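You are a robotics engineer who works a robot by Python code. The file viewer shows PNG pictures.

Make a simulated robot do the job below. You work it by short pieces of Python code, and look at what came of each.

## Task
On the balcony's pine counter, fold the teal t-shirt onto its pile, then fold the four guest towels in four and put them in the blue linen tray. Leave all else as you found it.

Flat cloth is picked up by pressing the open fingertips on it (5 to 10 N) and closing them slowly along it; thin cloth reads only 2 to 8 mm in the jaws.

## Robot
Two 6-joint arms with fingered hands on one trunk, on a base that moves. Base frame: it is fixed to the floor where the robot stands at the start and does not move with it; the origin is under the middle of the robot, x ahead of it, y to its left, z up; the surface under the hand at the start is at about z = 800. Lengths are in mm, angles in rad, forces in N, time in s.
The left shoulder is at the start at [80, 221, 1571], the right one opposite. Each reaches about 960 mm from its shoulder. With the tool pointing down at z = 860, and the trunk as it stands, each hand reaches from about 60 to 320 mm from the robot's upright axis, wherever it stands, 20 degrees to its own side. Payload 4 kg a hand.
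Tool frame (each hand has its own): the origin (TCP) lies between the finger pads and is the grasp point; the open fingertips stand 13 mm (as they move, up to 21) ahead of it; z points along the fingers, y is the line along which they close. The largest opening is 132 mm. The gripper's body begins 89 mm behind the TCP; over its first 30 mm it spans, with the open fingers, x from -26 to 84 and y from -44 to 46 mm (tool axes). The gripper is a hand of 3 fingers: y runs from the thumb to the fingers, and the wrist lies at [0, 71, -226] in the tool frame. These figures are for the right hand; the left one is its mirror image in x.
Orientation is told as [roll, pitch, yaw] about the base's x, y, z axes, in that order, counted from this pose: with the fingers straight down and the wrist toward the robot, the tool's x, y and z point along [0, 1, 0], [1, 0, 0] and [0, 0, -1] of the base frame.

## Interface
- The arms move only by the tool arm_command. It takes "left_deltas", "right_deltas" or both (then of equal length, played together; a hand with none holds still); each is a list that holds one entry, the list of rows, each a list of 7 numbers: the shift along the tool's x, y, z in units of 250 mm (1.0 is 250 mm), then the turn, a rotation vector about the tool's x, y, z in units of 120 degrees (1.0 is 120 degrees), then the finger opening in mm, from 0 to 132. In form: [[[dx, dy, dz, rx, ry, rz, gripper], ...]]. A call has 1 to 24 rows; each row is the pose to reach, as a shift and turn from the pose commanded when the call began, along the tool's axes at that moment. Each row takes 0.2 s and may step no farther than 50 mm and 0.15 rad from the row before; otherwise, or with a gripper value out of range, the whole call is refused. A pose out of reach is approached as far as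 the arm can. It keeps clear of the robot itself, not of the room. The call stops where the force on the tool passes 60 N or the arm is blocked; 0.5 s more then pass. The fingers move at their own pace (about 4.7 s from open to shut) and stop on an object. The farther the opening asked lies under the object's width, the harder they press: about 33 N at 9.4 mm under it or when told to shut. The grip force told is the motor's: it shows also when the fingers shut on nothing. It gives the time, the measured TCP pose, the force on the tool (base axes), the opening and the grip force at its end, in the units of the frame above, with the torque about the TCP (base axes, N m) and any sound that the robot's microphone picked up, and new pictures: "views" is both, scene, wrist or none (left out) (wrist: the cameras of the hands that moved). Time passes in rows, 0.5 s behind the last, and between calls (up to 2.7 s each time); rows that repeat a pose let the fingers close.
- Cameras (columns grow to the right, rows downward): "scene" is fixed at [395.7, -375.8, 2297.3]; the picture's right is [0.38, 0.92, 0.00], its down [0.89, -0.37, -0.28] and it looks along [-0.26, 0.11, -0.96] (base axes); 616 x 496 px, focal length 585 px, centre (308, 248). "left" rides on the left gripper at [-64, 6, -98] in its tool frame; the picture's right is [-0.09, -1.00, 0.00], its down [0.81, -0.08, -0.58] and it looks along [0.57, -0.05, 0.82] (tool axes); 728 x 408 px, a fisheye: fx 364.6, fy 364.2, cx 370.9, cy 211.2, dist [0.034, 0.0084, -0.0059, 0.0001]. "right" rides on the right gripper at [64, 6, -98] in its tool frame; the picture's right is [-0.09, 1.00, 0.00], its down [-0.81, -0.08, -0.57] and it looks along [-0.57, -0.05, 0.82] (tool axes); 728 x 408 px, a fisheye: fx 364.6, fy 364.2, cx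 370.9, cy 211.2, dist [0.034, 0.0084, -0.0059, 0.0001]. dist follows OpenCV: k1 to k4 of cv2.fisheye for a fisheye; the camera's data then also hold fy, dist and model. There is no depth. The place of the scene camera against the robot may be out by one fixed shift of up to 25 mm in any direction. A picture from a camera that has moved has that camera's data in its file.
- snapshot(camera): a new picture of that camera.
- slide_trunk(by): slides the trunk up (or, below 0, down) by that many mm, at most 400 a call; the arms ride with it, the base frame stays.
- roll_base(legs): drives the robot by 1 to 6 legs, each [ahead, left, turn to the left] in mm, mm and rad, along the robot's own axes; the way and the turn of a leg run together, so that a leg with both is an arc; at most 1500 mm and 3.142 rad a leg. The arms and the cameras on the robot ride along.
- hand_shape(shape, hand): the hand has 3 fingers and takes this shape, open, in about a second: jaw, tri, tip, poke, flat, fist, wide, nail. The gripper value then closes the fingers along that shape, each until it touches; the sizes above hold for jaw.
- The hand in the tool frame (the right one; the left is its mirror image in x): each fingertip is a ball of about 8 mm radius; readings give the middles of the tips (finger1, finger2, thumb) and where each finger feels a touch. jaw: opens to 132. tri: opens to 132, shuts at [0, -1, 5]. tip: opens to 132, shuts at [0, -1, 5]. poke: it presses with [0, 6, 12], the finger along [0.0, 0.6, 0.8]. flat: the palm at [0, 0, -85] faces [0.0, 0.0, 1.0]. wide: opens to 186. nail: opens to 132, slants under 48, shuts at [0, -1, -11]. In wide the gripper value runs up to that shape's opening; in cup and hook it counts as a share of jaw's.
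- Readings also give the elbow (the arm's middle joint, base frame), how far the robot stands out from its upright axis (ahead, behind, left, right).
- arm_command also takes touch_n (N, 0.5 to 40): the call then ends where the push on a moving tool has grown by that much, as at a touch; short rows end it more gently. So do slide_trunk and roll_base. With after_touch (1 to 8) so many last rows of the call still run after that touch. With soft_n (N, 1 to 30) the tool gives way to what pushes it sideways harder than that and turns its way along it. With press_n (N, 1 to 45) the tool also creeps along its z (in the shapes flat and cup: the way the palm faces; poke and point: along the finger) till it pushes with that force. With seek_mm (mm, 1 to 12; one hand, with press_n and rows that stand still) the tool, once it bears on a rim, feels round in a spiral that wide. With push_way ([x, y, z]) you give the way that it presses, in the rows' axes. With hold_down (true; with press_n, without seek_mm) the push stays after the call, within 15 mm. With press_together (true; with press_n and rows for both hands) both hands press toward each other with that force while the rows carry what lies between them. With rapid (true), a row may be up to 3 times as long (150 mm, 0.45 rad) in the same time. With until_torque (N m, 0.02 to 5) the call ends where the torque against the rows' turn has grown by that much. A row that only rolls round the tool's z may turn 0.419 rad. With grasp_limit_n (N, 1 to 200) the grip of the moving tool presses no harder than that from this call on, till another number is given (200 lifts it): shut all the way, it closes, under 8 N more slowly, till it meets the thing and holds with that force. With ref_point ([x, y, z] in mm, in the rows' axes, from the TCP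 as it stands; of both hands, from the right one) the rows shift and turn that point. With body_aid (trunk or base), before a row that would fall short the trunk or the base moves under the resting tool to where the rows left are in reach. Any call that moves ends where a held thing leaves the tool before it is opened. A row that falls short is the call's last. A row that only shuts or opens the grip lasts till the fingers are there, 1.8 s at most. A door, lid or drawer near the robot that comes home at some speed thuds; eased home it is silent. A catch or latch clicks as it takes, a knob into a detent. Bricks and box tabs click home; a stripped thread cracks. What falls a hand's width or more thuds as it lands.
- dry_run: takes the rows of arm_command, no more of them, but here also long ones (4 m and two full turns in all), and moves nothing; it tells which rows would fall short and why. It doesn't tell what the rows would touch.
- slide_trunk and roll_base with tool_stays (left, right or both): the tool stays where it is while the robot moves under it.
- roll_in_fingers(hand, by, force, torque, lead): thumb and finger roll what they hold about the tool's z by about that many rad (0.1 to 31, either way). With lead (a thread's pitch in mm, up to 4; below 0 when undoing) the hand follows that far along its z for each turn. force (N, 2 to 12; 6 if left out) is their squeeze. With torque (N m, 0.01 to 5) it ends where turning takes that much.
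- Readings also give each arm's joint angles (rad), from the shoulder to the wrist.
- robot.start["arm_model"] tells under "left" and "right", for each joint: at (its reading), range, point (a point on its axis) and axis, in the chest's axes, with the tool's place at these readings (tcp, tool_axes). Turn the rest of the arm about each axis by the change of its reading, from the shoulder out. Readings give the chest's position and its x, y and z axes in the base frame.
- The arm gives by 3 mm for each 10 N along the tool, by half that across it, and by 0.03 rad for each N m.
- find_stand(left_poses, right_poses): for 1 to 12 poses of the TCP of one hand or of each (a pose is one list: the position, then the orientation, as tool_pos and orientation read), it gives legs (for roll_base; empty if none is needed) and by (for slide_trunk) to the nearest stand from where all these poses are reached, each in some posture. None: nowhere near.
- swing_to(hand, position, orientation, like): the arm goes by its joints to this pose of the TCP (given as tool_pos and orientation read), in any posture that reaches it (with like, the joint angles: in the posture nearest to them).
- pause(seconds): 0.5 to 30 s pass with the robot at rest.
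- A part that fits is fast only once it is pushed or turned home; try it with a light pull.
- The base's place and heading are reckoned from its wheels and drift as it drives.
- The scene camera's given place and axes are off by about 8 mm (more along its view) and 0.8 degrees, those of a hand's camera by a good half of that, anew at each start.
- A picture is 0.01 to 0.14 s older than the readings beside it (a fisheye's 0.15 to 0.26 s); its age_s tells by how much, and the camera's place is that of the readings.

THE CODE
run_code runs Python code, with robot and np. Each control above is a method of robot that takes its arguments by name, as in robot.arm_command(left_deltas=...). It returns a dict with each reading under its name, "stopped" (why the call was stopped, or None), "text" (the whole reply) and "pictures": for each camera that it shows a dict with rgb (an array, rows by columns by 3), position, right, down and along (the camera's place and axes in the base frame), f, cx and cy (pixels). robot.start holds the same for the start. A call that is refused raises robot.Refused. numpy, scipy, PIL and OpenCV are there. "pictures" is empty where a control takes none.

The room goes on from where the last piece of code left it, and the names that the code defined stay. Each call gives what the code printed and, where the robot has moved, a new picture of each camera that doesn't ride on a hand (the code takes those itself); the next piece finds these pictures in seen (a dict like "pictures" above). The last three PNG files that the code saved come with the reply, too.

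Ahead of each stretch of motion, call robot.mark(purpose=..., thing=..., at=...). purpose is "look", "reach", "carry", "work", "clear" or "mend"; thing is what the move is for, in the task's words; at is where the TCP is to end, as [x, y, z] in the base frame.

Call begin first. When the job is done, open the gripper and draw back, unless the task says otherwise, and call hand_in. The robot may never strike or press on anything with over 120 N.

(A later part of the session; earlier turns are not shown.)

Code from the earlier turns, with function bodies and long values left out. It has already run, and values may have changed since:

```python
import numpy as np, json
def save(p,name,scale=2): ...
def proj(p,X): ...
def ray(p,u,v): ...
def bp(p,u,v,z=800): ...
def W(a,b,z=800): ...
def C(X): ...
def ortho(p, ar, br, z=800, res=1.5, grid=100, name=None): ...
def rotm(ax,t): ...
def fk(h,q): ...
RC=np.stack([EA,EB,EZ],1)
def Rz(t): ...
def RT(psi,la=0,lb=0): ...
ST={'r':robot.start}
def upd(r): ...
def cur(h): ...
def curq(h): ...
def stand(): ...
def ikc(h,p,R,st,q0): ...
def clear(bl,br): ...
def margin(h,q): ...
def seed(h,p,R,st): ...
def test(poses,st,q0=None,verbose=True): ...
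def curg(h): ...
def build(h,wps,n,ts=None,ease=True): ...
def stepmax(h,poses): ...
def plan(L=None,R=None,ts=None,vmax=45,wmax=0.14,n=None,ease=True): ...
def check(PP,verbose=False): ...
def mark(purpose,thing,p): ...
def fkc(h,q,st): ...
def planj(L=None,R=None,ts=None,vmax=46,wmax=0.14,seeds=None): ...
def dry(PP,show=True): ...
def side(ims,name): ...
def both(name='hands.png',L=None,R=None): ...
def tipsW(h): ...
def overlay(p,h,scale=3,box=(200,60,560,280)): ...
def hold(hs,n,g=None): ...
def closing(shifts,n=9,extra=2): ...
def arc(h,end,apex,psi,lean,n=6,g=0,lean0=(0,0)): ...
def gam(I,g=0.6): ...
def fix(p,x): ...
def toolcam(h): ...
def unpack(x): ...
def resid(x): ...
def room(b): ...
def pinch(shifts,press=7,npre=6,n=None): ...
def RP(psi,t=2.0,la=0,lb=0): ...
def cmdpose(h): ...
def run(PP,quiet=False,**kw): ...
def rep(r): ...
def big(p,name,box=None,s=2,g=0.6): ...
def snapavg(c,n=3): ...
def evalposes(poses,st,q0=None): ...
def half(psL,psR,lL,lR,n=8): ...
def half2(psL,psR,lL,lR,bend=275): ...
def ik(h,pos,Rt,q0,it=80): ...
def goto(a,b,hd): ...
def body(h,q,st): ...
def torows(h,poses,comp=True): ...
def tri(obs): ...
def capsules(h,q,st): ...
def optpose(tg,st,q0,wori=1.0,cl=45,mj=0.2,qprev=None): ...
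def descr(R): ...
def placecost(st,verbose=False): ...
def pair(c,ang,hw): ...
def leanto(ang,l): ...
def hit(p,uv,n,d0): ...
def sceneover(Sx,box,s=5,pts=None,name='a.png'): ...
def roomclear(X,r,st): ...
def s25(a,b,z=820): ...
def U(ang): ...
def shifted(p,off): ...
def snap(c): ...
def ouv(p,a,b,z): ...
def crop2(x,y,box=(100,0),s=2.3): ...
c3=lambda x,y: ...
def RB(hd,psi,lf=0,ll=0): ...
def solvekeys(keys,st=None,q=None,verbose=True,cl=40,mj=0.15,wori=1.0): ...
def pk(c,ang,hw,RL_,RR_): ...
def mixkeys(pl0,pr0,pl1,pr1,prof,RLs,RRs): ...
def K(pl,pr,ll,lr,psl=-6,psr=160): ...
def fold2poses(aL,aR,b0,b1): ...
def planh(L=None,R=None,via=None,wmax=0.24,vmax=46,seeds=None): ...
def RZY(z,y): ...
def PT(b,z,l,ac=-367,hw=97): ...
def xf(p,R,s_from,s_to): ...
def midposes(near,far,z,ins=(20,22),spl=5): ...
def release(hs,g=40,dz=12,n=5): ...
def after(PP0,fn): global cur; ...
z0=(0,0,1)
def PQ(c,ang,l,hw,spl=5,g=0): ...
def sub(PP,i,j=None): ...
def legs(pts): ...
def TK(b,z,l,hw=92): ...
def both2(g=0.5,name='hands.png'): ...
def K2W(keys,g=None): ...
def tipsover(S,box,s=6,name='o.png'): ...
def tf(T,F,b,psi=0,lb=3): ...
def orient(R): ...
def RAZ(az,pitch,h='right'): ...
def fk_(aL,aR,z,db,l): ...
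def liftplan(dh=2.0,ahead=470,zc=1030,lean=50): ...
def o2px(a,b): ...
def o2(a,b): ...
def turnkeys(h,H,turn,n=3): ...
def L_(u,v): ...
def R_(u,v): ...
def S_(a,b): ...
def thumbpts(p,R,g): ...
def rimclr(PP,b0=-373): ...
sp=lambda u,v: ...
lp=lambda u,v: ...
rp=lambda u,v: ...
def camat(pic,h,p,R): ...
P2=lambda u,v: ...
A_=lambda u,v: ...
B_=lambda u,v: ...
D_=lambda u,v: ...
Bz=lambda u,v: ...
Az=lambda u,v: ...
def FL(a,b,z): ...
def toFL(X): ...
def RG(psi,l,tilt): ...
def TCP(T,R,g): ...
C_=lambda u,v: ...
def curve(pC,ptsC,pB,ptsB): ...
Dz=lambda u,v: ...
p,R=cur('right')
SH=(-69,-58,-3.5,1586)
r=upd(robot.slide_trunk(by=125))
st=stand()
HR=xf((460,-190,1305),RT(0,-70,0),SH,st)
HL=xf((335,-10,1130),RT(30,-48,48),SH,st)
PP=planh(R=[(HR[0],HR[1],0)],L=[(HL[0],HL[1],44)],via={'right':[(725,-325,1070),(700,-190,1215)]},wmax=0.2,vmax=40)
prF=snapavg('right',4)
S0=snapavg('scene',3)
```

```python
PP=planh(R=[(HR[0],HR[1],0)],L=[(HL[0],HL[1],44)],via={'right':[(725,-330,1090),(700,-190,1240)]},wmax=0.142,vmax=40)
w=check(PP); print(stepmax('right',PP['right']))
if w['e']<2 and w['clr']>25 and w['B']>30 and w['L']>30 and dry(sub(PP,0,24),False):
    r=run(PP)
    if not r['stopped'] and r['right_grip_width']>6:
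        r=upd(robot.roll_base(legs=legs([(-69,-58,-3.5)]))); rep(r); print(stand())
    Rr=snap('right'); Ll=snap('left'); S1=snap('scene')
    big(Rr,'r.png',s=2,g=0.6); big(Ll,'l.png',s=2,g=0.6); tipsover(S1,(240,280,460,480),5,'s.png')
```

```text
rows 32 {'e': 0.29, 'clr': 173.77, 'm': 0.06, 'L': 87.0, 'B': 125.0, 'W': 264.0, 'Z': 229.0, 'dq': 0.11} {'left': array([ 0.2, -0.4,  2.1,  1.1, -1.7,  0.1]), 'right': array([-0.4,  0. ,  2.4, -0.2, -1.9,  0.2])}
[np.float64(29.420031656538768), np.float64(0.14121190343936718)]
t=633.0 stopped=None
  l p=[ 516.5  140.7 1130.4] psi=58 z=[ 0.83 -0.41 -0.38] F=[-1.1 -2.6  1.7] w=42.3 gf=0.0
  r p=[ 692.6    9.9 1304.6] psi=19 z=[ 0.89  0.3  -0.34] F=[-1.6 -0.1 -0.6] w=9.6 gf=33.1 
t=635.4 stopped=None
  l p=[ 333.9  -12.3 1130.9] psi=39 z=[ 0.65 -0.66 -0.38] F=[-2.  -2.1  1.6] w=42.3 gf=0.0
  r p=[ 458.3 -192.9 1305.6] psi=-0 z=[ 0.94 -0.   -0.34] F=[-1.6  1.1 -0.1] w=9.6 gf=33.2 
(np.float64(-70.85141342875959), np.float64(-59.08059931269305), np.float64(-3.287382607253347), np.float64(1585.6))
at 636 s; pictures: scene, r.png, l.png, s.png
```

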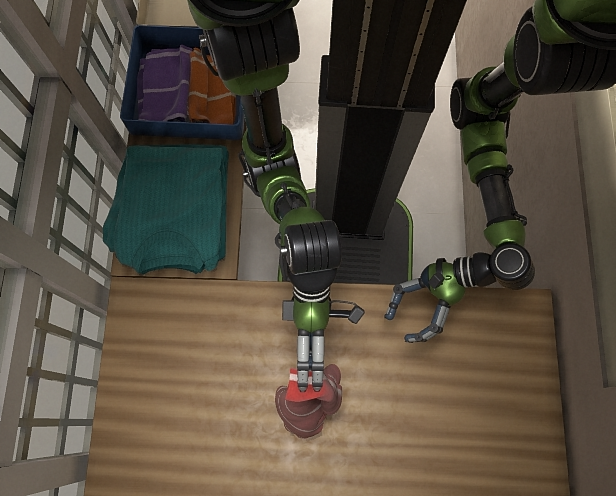

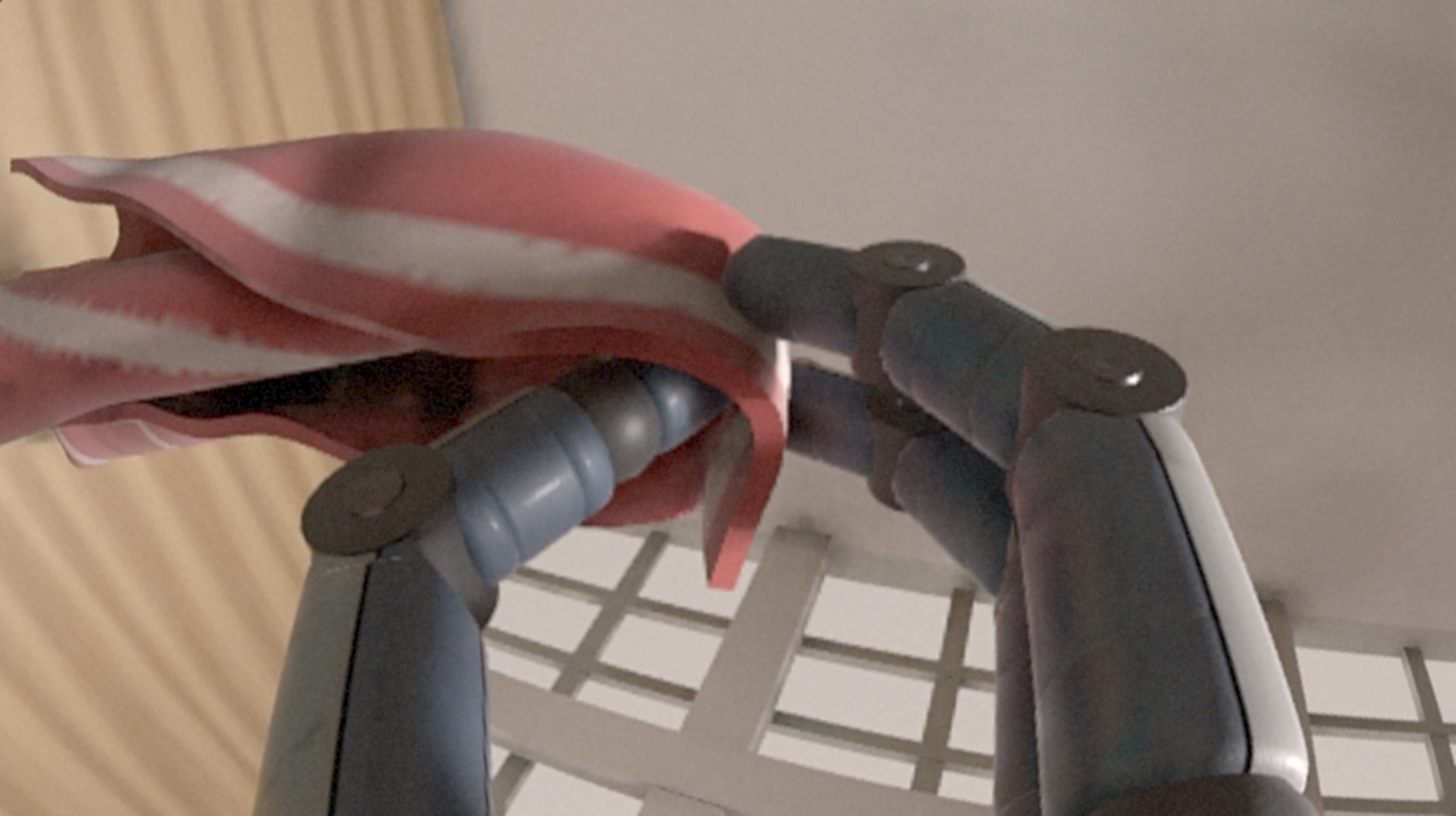

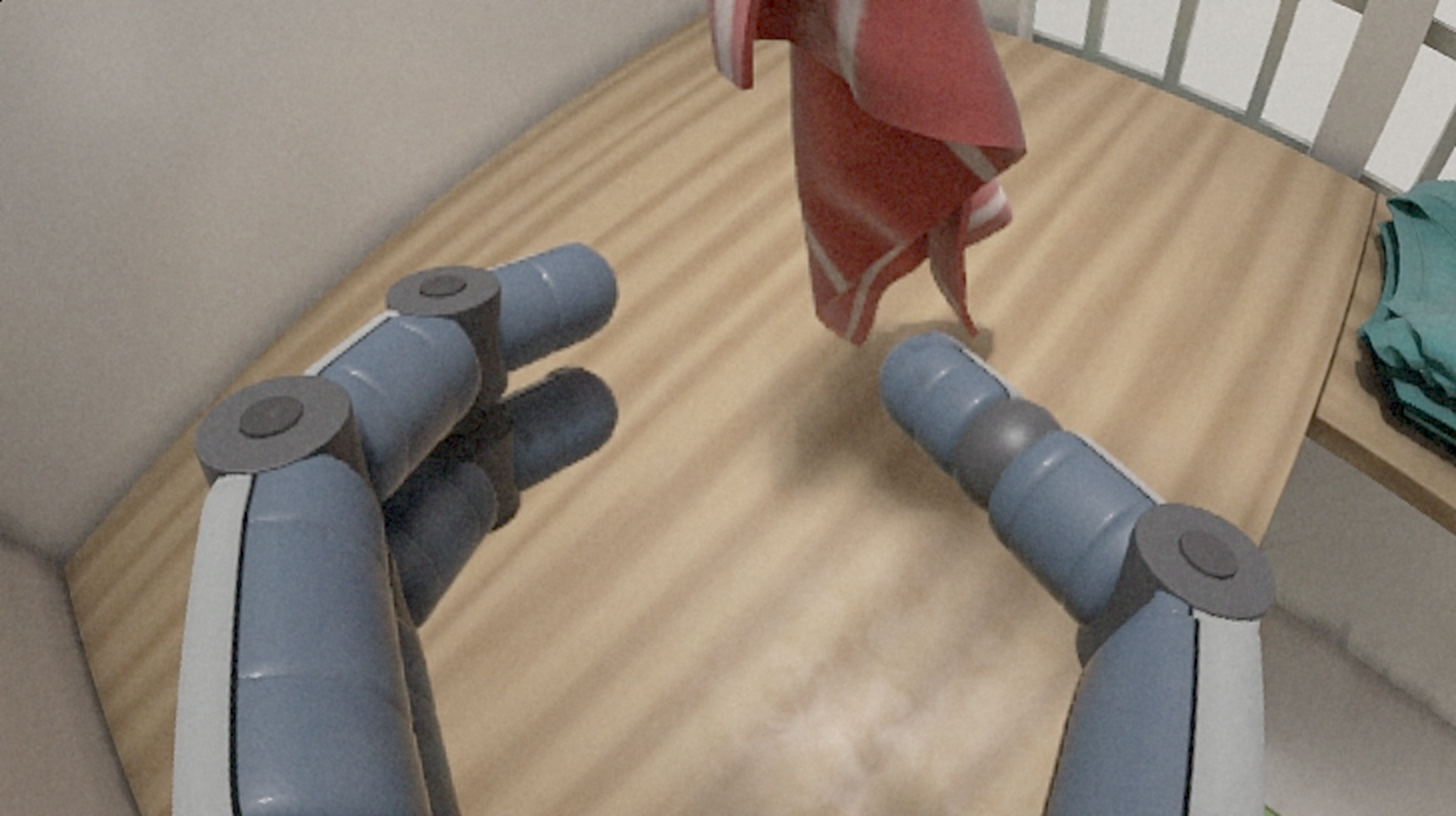

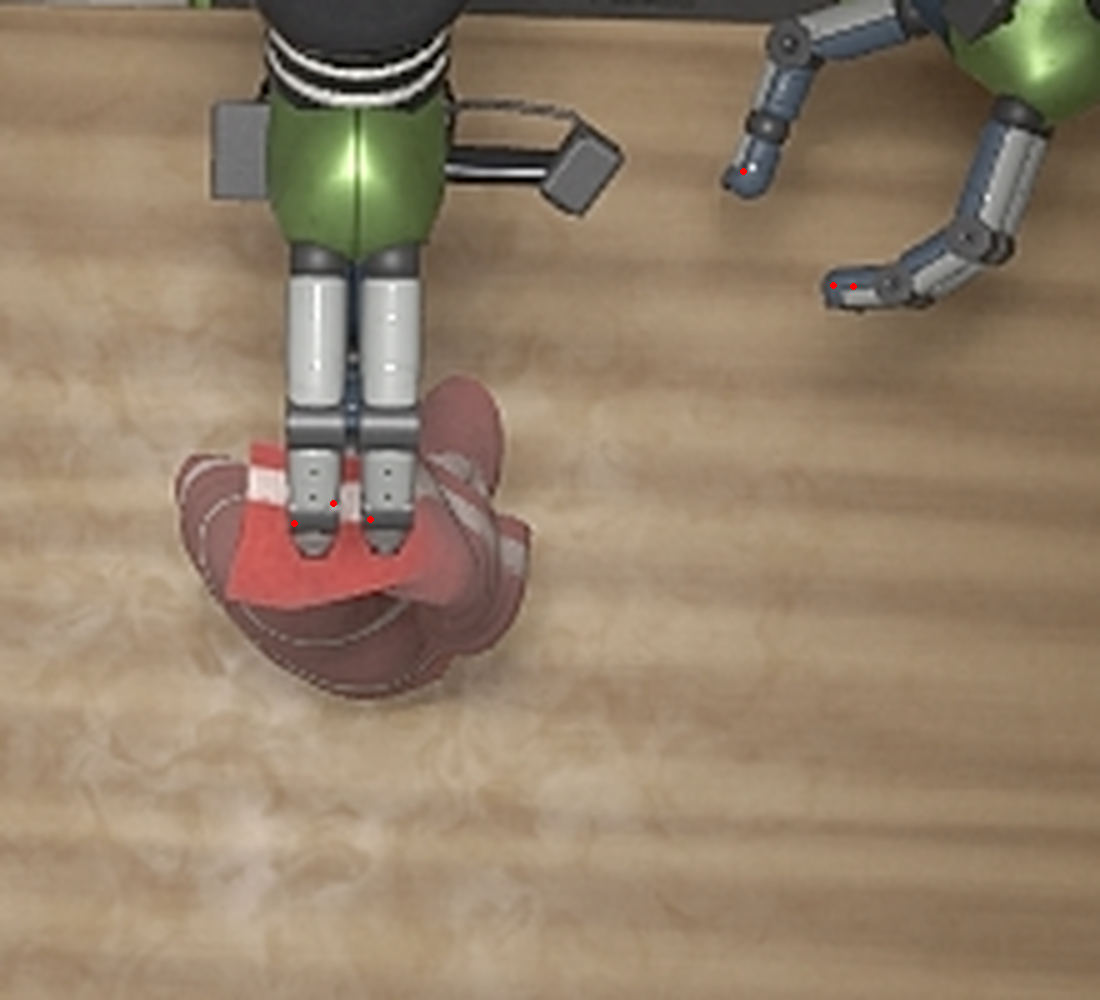

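```python
for i in range(2): Rr=snap('right'); Ll=snap('left'); S1=snap('scene')
big(Rr,'r.png',box=(0,40,440,310),s=3.2,g=0.5); big(Ll,'l.png',box=(330,0,540,200),s=5,g=0.55); big(S1,'s.png',box=(265,345,355,445),s=10,g=0.7)
```

```text
at 640 s; pictures: r.png, l.png, s.png
```

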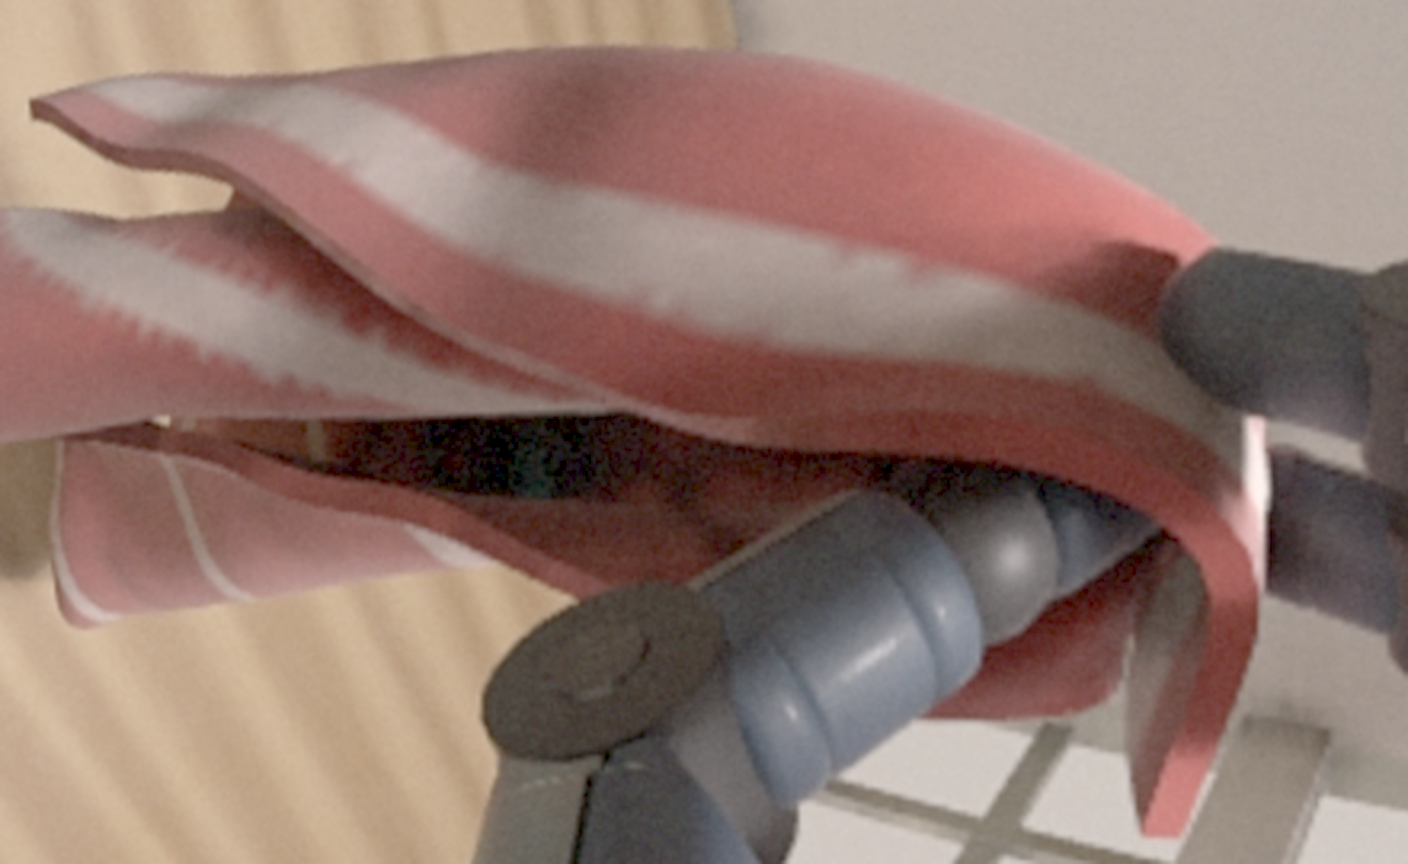

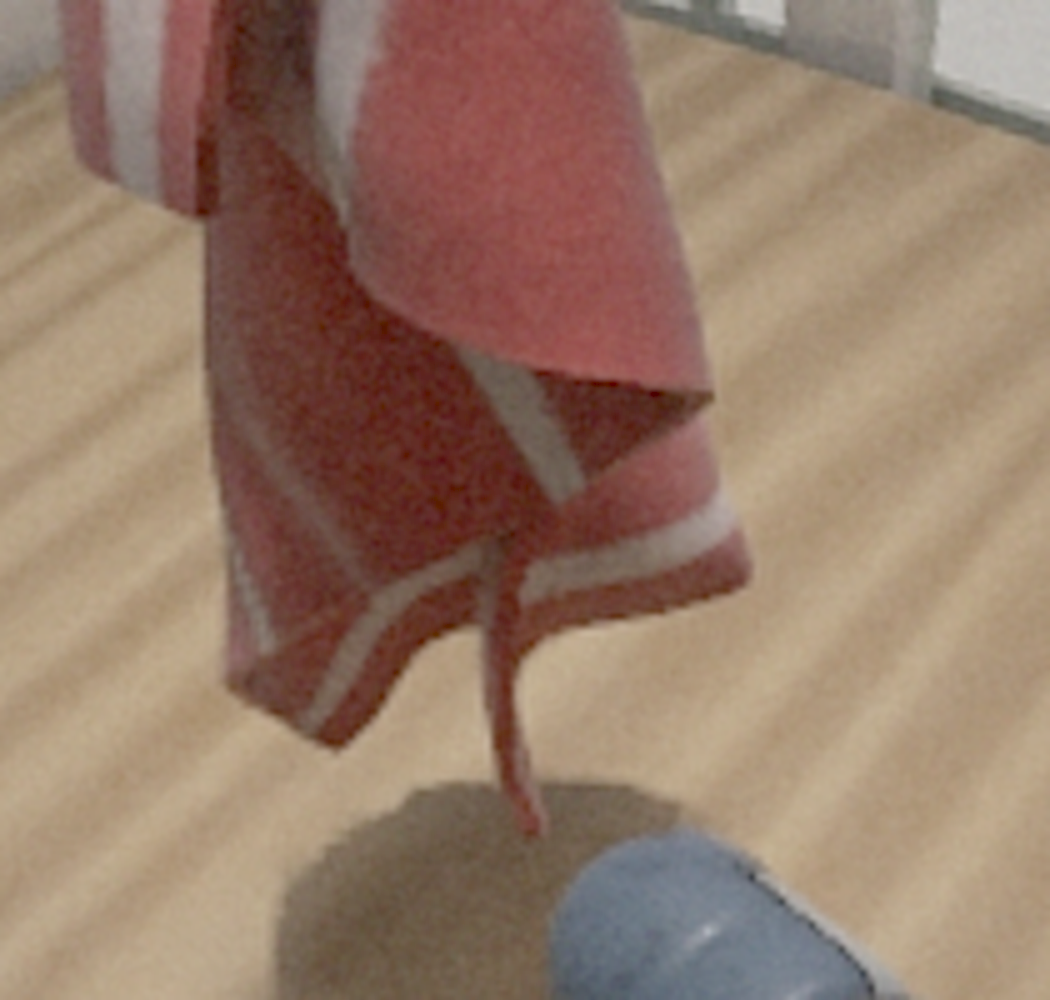

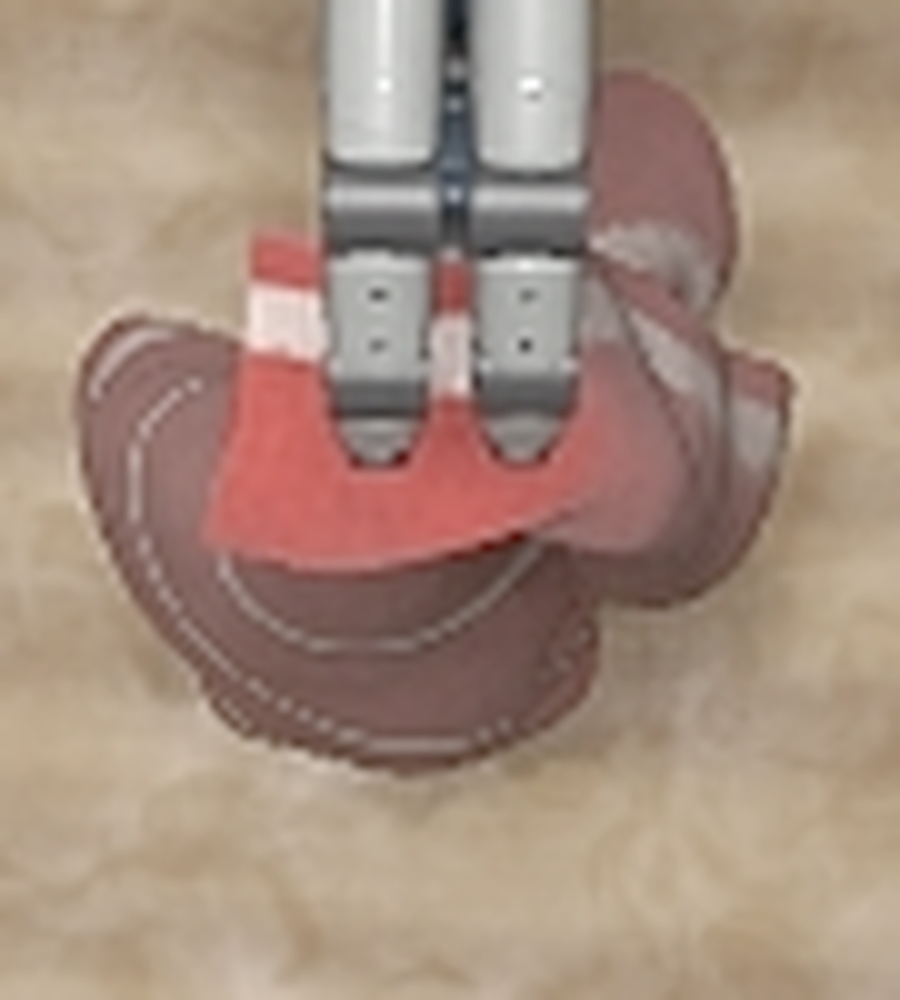

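```python
p,R=cur('right')
# refresh the scene offset from the fingertips
for h,px in (('right',[(313,535),(386,535)]),):
    for t,uv in zip(ST['r'][h+'_fingertips'][1::-1],px):
        X=p+R@np.array(t); print(X.round(1),hit(S1,(240+uv[0]/5,280+uv[1]/5),z0,X[2]))
r_=lambda u,v:(Rr,(u/3.2,40+v/3.2)); l_=lambda u,v:(Ll,(330+u/5,v/5)); s_=lambda u,v:(S1,(265+u/10,345+v/10))
for nm,o in [('corner RL',[r_(34,108),l_(207,215)]),('corner LS',[s_(792,378),l_(207,215)]),('stripe end',[r_(90,88),l_(133,195)]),('bottom fold RL',[r_(85,625),l_(750,580)]),('bottom fold LS',[s_(85,360),l_(750,580)]),('lobe tip LS',[s_(630,70),l_(712,398)])]:
    X,e=tri(o); print(nm,X,e,round(np.linalg.norm(X-p)))
print([ (hit(Ll,l_(535,835)[1],z0,z).tolist(), ((ouv(S1,*hit(Ll,l_(535,835)[1],z0,z))-[265,345])*10).round().tolist()) for z in (810,840,870,900)])
print([ (hit(Ll,l_(338,748)[1],z0,z).tolist(), ((ouv(S1,*hit(Ll,l_(338,748)[1],z0,z))-[265,345])*10).round().tolist()) for z in (810,840,870,900)])
```

```text
[ 464.1 -204.8 1312.3] [ 468. -198. 1312.]
[ 462.  -180.5 1311.4] [ 468. -175. 1311.]
corner RL [ 446.  -129.9 1085.7] [1.2, 1.2] 229
corner LS [ 444.4 -122.1 1090. ] [3.4, 3.4] 227
stripe end [ 459.7 -130.4 1084.9] [2.2, 2.2] 229
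bottom fold RL [ 439.5 -293.9  889.7] [0.9, 0.9] 428
bottom fold LS [ 433.  -272.7  909.4] [4.3, 4.3] 405
lobe tip LS [ 381.9 -153.4 1063.5] [3.0, 3.0] 257
[([472.0, -243.0, 810.0], [216.0, 536.0]), ([458.0, -223.0, 840.0], [297.0, 474.0]), ([444.0, -203.0, 870.0], [382.0, 409.0]), ([430.0, -183.0, 900.0], [469.0, 343.0])]
[([541.0, -237.0, 810.0], [231.0, 834.0]), ([522.0, -217.0, 840.0], [314.0, 754.0]), ([503.0, -198.0, 870.0], [396.0, 672.0]), ([484.0, -178.0, 900.0], [485.0, 586.0])]
at 640 s; pictures: none, as the robot has not moved
```

```python
OFF=np.array([1.5,-14,0.]); S1=snap('scene'); s_=lambda u,v:(S1,(265+u/10,345+v/10))
Xb=hit(S1,s_(207,535)[1],z0,1300); Xc=hit(S1,s_(250,232)[1],z0,1312); print('bend',Xb,'corner',Xc,p)
for X in (Xc,Xb,Xb-[0,0,20],Xb-[0,0,40],Xb-[0,0,80],Xb-[0,0,160]): print(X,((ouv(Rr,*X)-[0,40])*3.2).round())
o=RC.T@Rr['position']
for uv in [(1120,690),(1060,716),(930,715),(600,592),(430,505),(300,470),(165,437),(60,437)]:
    d=RC.T@ray(Rr,*r_(*uv)[1]); print(uv,[(o+d*(b-o[1])/d[1]).round().astype(int).tolist() for b in (-215,-228,-245)])
for nm,o_ in [('corner LS',[s_(792,378),l_(207,215)]),('bottom fold LS',[s_(85,360),l_(750,580)]),('lobe tip LS',[s_(630,70),l_(712,398)]),('diag',[s_(270,745),l_(338,748)]),('diag2',[s_(203,685),l_(338,748)]),('fold',[s_(410,772),l_(230,685)])]:
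    X,e=tri(o_); print(nm,X,e,round(np.linalg.norm(X-p)))
```

```text
bend [ 481. -231. 1300.] corner [ 434. -225. 1312.] [ 458.3041098  -192.87234883 1305.6       ]
[ 434. -225. 1312.] [1197.  852.]
[ 481. -231. 1300.] [1234.  601.]
[ 481. -231. 1280.] [1098.  580.]
[ 481. -231. 1260.] [975. 560.]
[ 481. -231. 1220.] [767. 527.]
[ 481. -231. 1140.] [476. 479.]
(1120, 690) [[445, -215, 1301], [457, -228, 1294], [474, -245, 1285]]
(1060, 716) [[439, -215, 1296], [451, -228, 1289], [467, -245, 1278]]
(930, 715) [[436, -215, 1283], [447, -228, 1273], [462, -245, 1260]]
(600, 592) [[443, -215, 1226], [455, -228, 1207], [471, -245, 1182]]
(430, 505) [[453, -215, 1172], [467, -228, 1144], [485, -245, 1107]]
(300, 470) [[455, -215, 1120], [470, -228, 1084], [488, -245, 1037]]
(165, 437) [[457, -215, 1042], [472, -228, 993], [491, -245, 929]]
(60, 437) [[448, -215, 974], [462, -228, 914], [479, -245, 836]]
corner LS [ 442.1 -125.2 1089.7] [0.5, 0.5] 227
bottom fold LS [ 431.  -277.   907.1] [0.7, 0.7] 408
lobe tip LS [ 379.9 -157.4 1061.9] [0.7, 0.7] 258
diag [ 521.2 -227.7  833.6] [8.3, 8.3] 477
diag2 [ 515.1 -236.4  832.4] [18.8, 18.8] 479
fold [ 525.1 -194.5  887.1] [7.6, 7.6] 424
at 643 s; pictures: none, as the robot has not moved
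```

```python
Rl=RAZ(-50,12,'left'); Tpre=np.array([396,-104,1110.]); pre=TCP(Tpre,Rl,28); print(pre)
PP=plan(L=[(pre,Rl,28)],vmax=26,wmax=0.1)
w=check(PP); ok=dry(PP,False)
if ok and w['e']<2 and w['clr']>18:
    mark('reach','red guest towel',(472,-131,1106))
    r=run(PP)
    Rr=snap('right'); Ll0=Ll; Ll=snap('left'); S1=snap('scene')
    big(Ll,'l.png',box=(200,0,600,300),s=3.4,g=0.5); big(S1,'s.png',box=(285,325,385,435),s=9,g=0.7)
```

```text
[ 410.79763978  -86.47578188 1110.83164676]
rows 6 {'e': 0.24, 'clr': 143.0, 'm': 0.34, 'L': 204.0, 'B': 508.0, 'W': 362.0, 'Z': 292.0, 'dq': 0.09} {'left': array([-0. , -0.2,  1.7,  1.4, -1.5,  0.1])}
t=645.5 stopped=None
  l p=[ 412.2  -87.  1110.6] psi=40 z=[ 0.63 -0.75 -0.21] F=[-3.3 -1.5  2.1] w=27.3 gf=0.1
  r p=[ 460.4 -193.  1304.7] psi=-0 z=[ 0.94 -0.   -0.34] F=[-1.   0.9 -0.5] w=9.6 gf=33.3
at 646 s; pictures: scene, l.png, s.png
```

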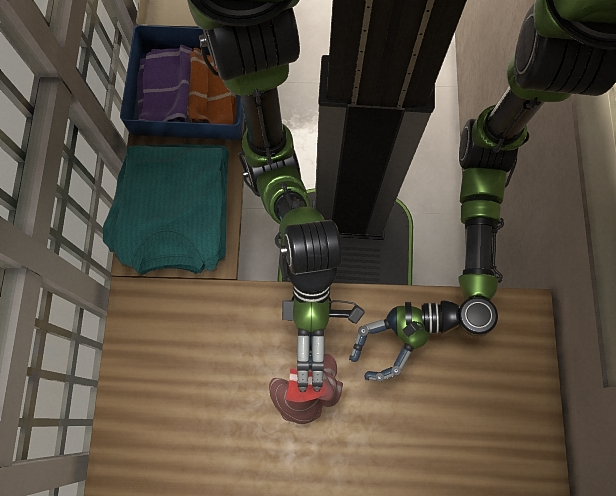

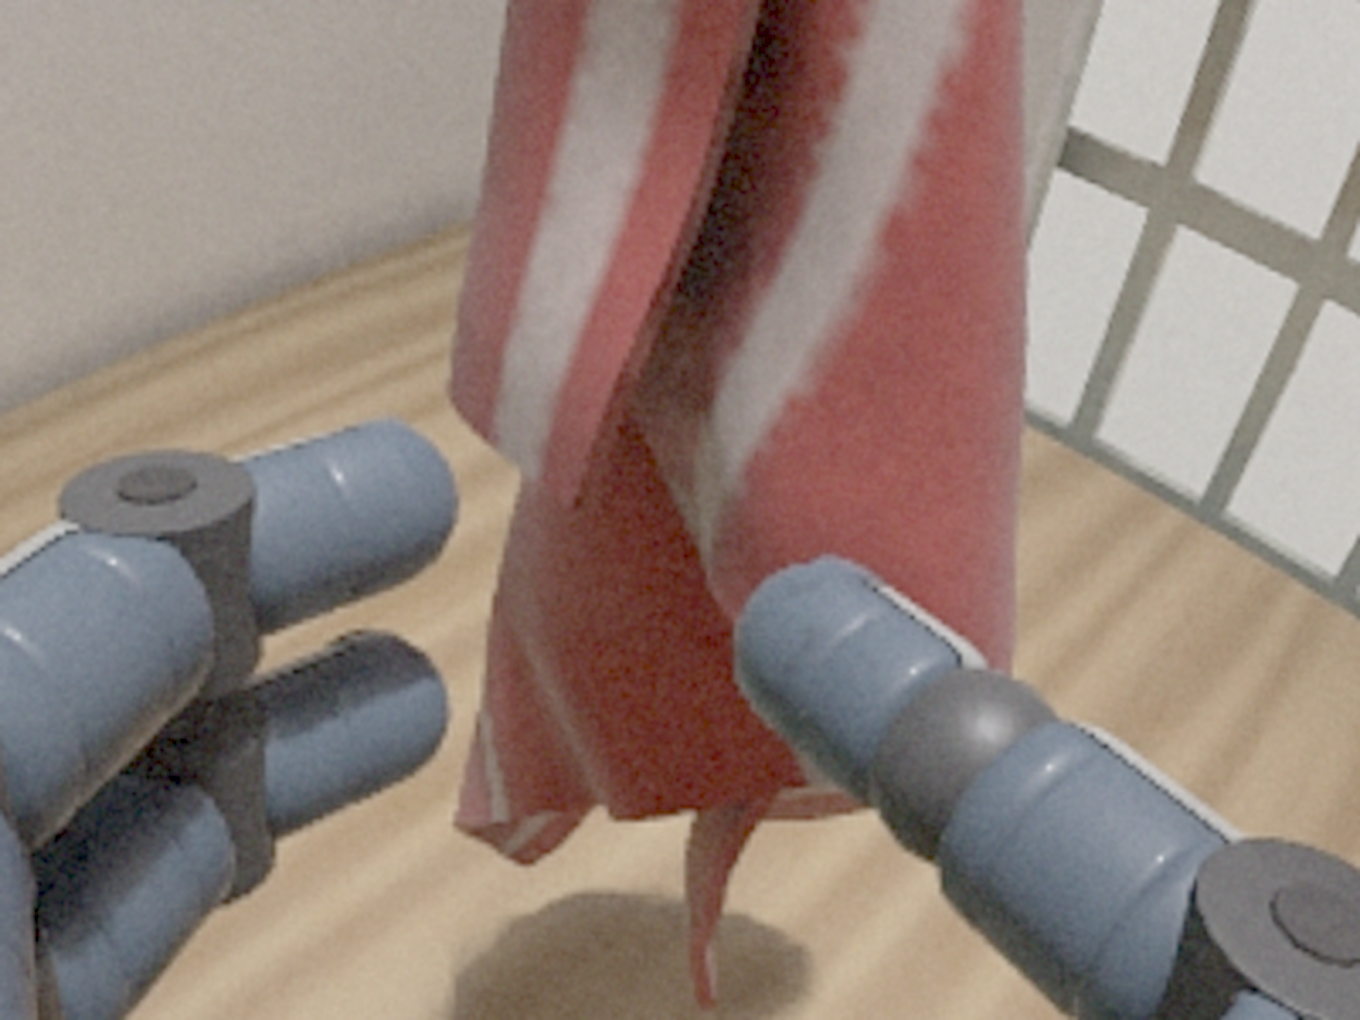

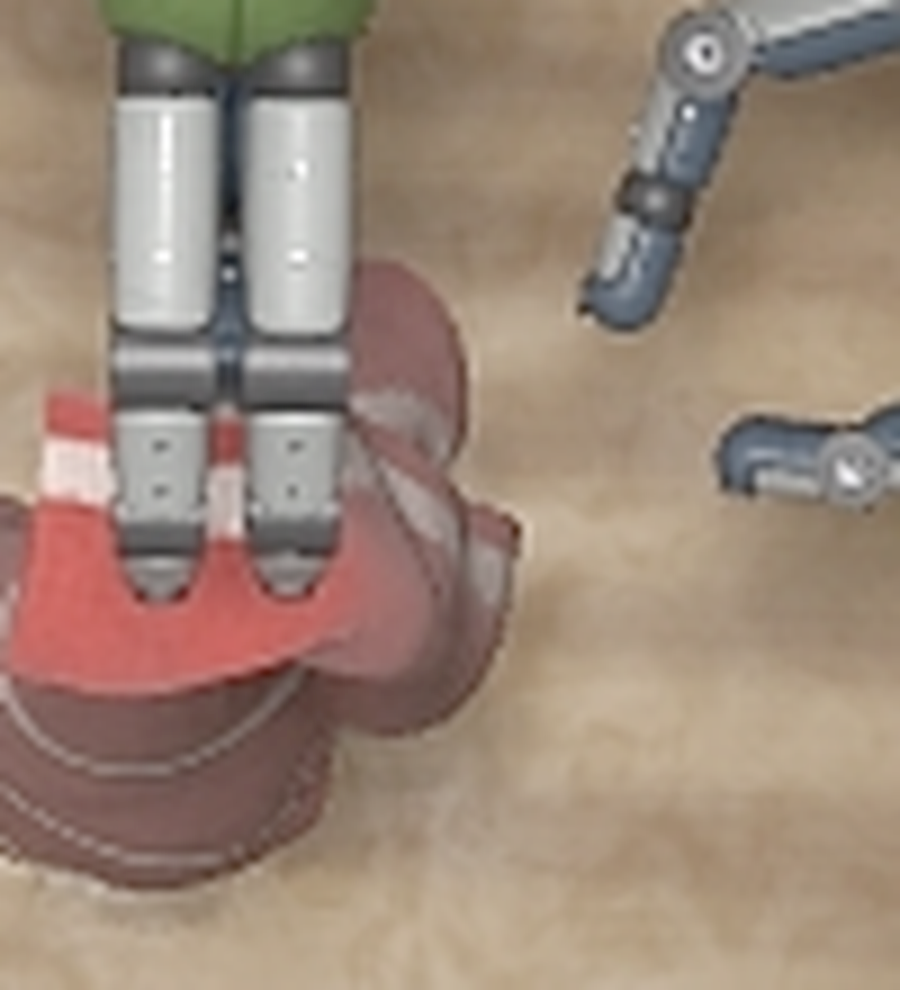

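```python
ims=[]
for i in range(6):
    Ll=snap('left'); ims.append(big(Ll,None,box=(320,40,440,200),s=2,g=0.5))
side(ims,'a.png')
Rr=snap('right'); Ll=snap('left'); S1=snap('scene')
big(Ll,'l.png',box=(300,0,520,220),s=5,g=0.45); side([big(S1,None,box=(300,345,380,425),s=9,g=0.7),big(Rr,None,box=(0,40,160,200),s=4.5,g=0.5)],'s.png')
```

```text
at 646 s; pictures: a.png, l.png, s.png
```

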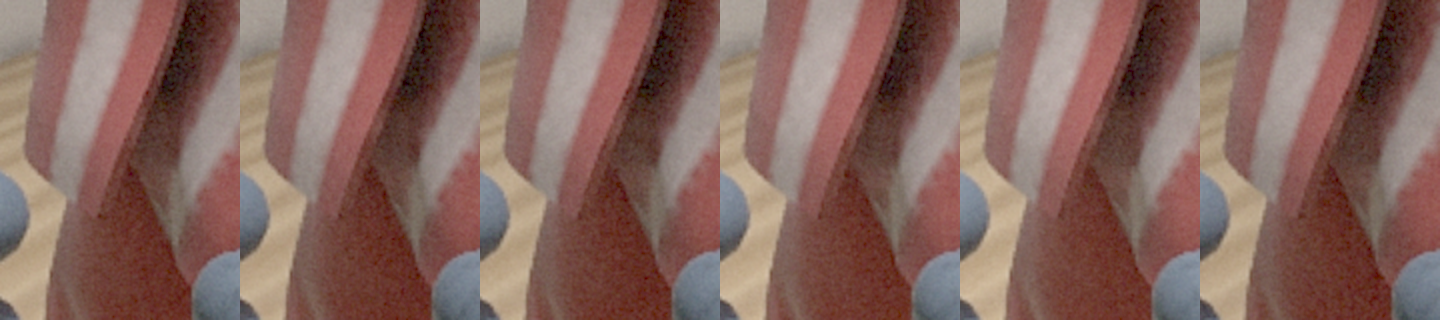

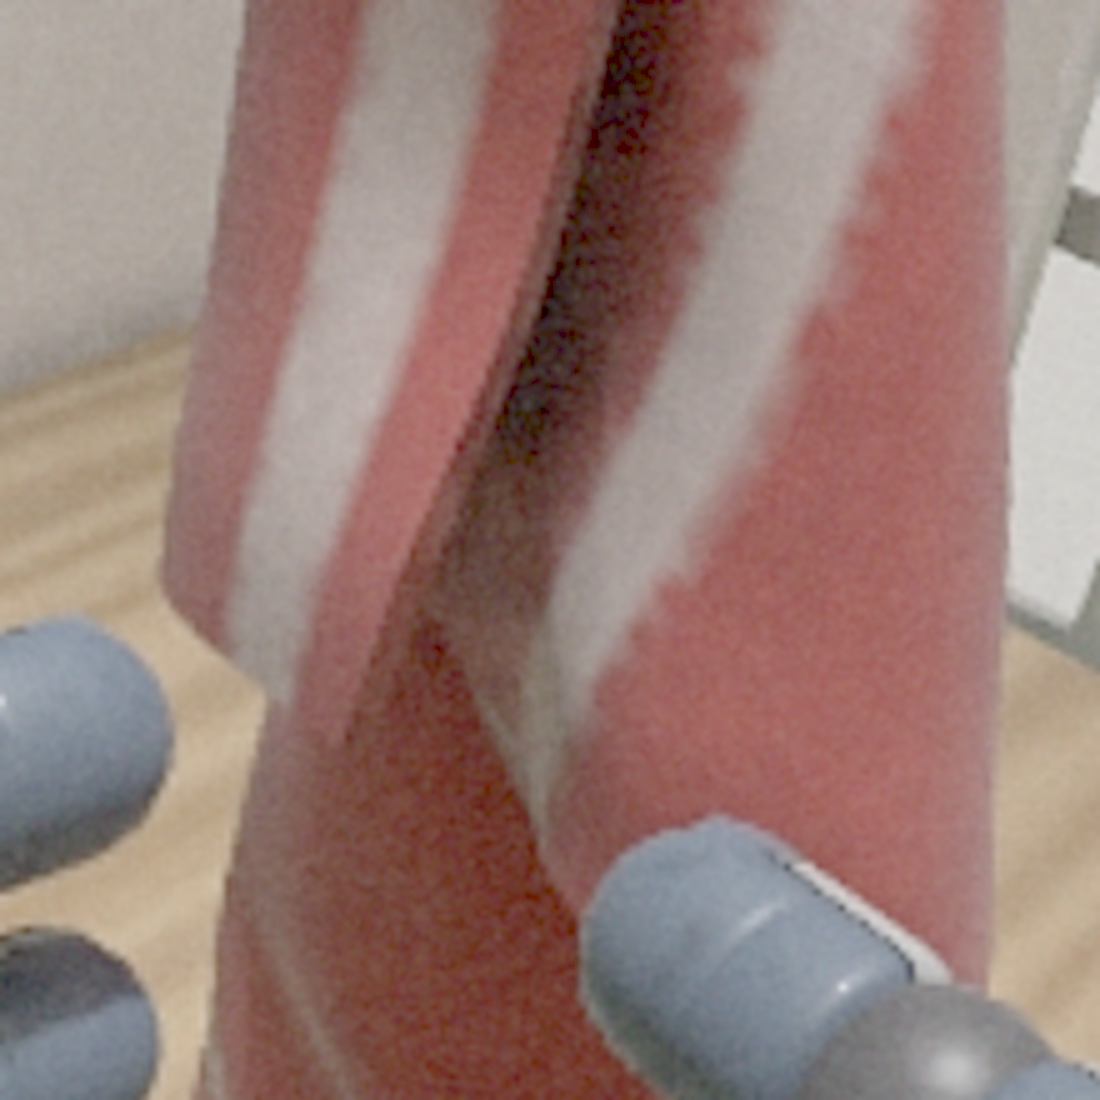

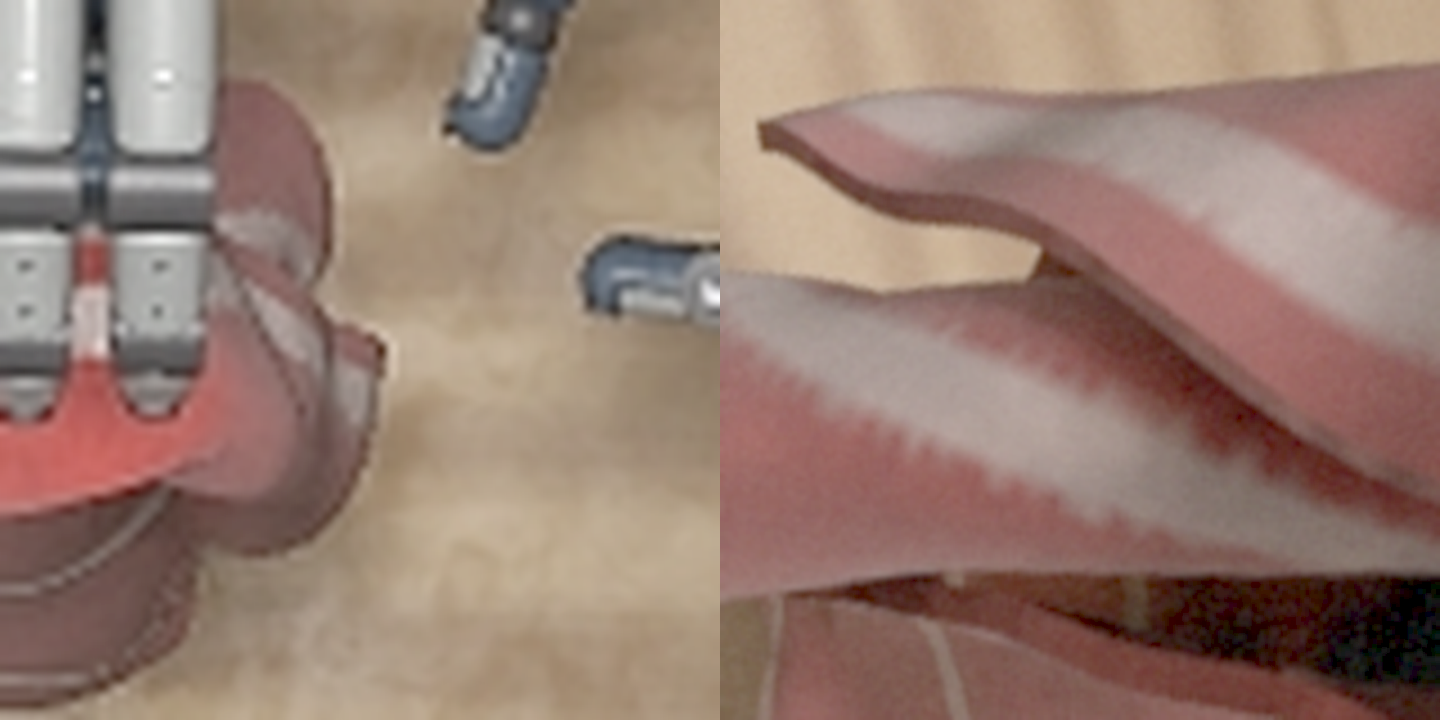

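```python
lq=lambda u,v:(300+u/5,v/5); rq=lambda u,v:((u-720)/4.5,40+v/4.5); sq=lambda u,v:(300+u/9,345+v/9)
print('corner',tri([(Ll,lq(340,748)),(Rr,rq(762,133))]),tri([(Ll,lq(340,748)),(S1,sq(384,350))]),tri([(Ll,lq(340,748)),(Ll0,l_(207,215)[1])]))
def curve2(pC,ptsC,pB,ptsB):
    ptsB=np.array(ptsB,float); d=np.concatenate([np.linspace(a,b,25) for a,b in zip(ptsB[:-1],ptsB[1:])])
    for uv in ptsC:
        best=min((tri([(pC,uv),(pB,tuple(x))]) for x in d),key=lambda t:t[1][0]); print('  ',best[0],best[1])
print('edge'); curve2(Ll,[lq(*x) for x in ((385,630),(450,480),(520,320),(575,130))],Rr,[rq(*x) for x in ((762,133),(830,175),(900,205),(1000,212),(1060,245),(1200,360),(1330,450))])
print('stripe1 inner'); curve2(Ll,[lq(*x) for x in ((228,640),(255,490),(300,300))],Rr,[rq(*x) for x in ((860,98),(950,90),(1060,105),(1160,105),(1290,145),(1430,225))])
print('stripe2 mid'); curve2(Ll,[lq(*x) for x in ((555,720),(630,540),(740,340),(810,130))],Rr,[rq(*x) for x in ((720,290),(800,325),(950,390),(1100,460),(1300,545))])
print('silhouette',[hit(S1,sq(*x),z0,1095).tolist() for x in ((384,350),(372,430),(345,500),(290,545),(220,555),(330,240),(330,170),(310,110),(250,82))])
pL,RL=cur('left'); print('thumb',pL+RL@np.array(ST['r']['left_fingertips'][2]),hit(S1,sq(487,118),z0,1110))
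```

```text
corner (array([ 446.2, -127.5, 1085.3]), [0.8, 0.8]) (array([ 445.1, -127.4, 1086.3]), [1.6, 1.6]) (array([ 447.7, -129.2, 1084.9]), [0.9, 0.9])
edge
   [ 451.4 -138.  1092.1] [0.0, 0.0]
   [ 447.7 -139.9 1109.9] [0.0, 0.0]
   [ 444.5 -142.1 1126.7] [0.0, 0.0]
   [ 444.2 -145.3 1143.8] [0.0, 0.0]
stripe1 inner
   [ 465.  -130.5 1087.2] [0.0, 0.0]
   [ 464.6 -132.5 1103.9] [0.1, 0.1]
   [ 463.9 -135.8 1123.1] [0.1, 0.1]
stripe2 mid
   [ 437.8 -150.5 1082.5] [0.0, 0.0]
   [ 435.2 -153.  1104.5] [0.0, 0.0]
   [ 427.7 -150.7 1129.3] [0.0, 0.0]
   [ 428.2 -155.5 1147.6] [0.0, 0.0]
silhouette [[445.0, -128.0, 1095.0], [462.0, -130.0, 1095.0], [477.0, -136.0, 1095.0], [487.0, -148.0, 1095.0], [489.0, -163.0, 1095.0], [422.0, -140.0, 1095.0], [407.0, -140.0, 1095.0], [394.0, -145.0, 1095.0], [388.0, -158.0, 1095.0]]
thumb [ 397.62236928 -105.1342061  1110.87816703] [ 396. -107. 1110.]
at 646 s; pictures: none, as the robot has not moved
```

```python
Rl=RAZ(-54,12,'left')
pts=[(419,-124,1101),(432,-137,1098),(442,-146,1099),(453,-149,1103)]
PP=plan(L=[(TCP(t,Rl,28),Rl,28) for t in pts],ts=np.array([22,40,56,72.]),vmax=13)
w=check(PP); ok=dry(PP,False)
if ok and w['e']<2 and w['clr']>18:
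    r=run(PP)
    Rr=snap('right'); Ll=snap('left'); S1=snap('scene')
    big(Ll,'l.png',box=(200,0,600,300),s=3.4,g=0.5); side([big(S1,None,box=(300,345,380,425),s=9,g=0.7),big(Rr,None,box=(0,30,160,190),s=4.5,g=0.5)],'s.png')
```

```text
rows 8 {'e': 0.25, 'clr': 122.64, 'm': 0.5, 'L': 221.0, 'B': 468.0, 'W': 362.0, 'Z': 280.0, 'dq': 0.05} {'left': array([-0.1,  0. ,  1.5,  1.4, -1.5,  0.1])}
t=647.5 stopped=None
  l p=[ 467.5 -132.9 1104.3] psi=36 z=[ 0.57 -0.79 -0.21] F=[-2.8 -1.7  2.2] w=27.3 gf=0.0
  r p=[ 460.8 -193.1 1304.6] psi=-0 z=[ 0.94 -0.   -0.34] F=[-1.4  1.  -0.5] w=9.6 gf=32.9
at 648 s; pictures: scene, l.png, s.png
```

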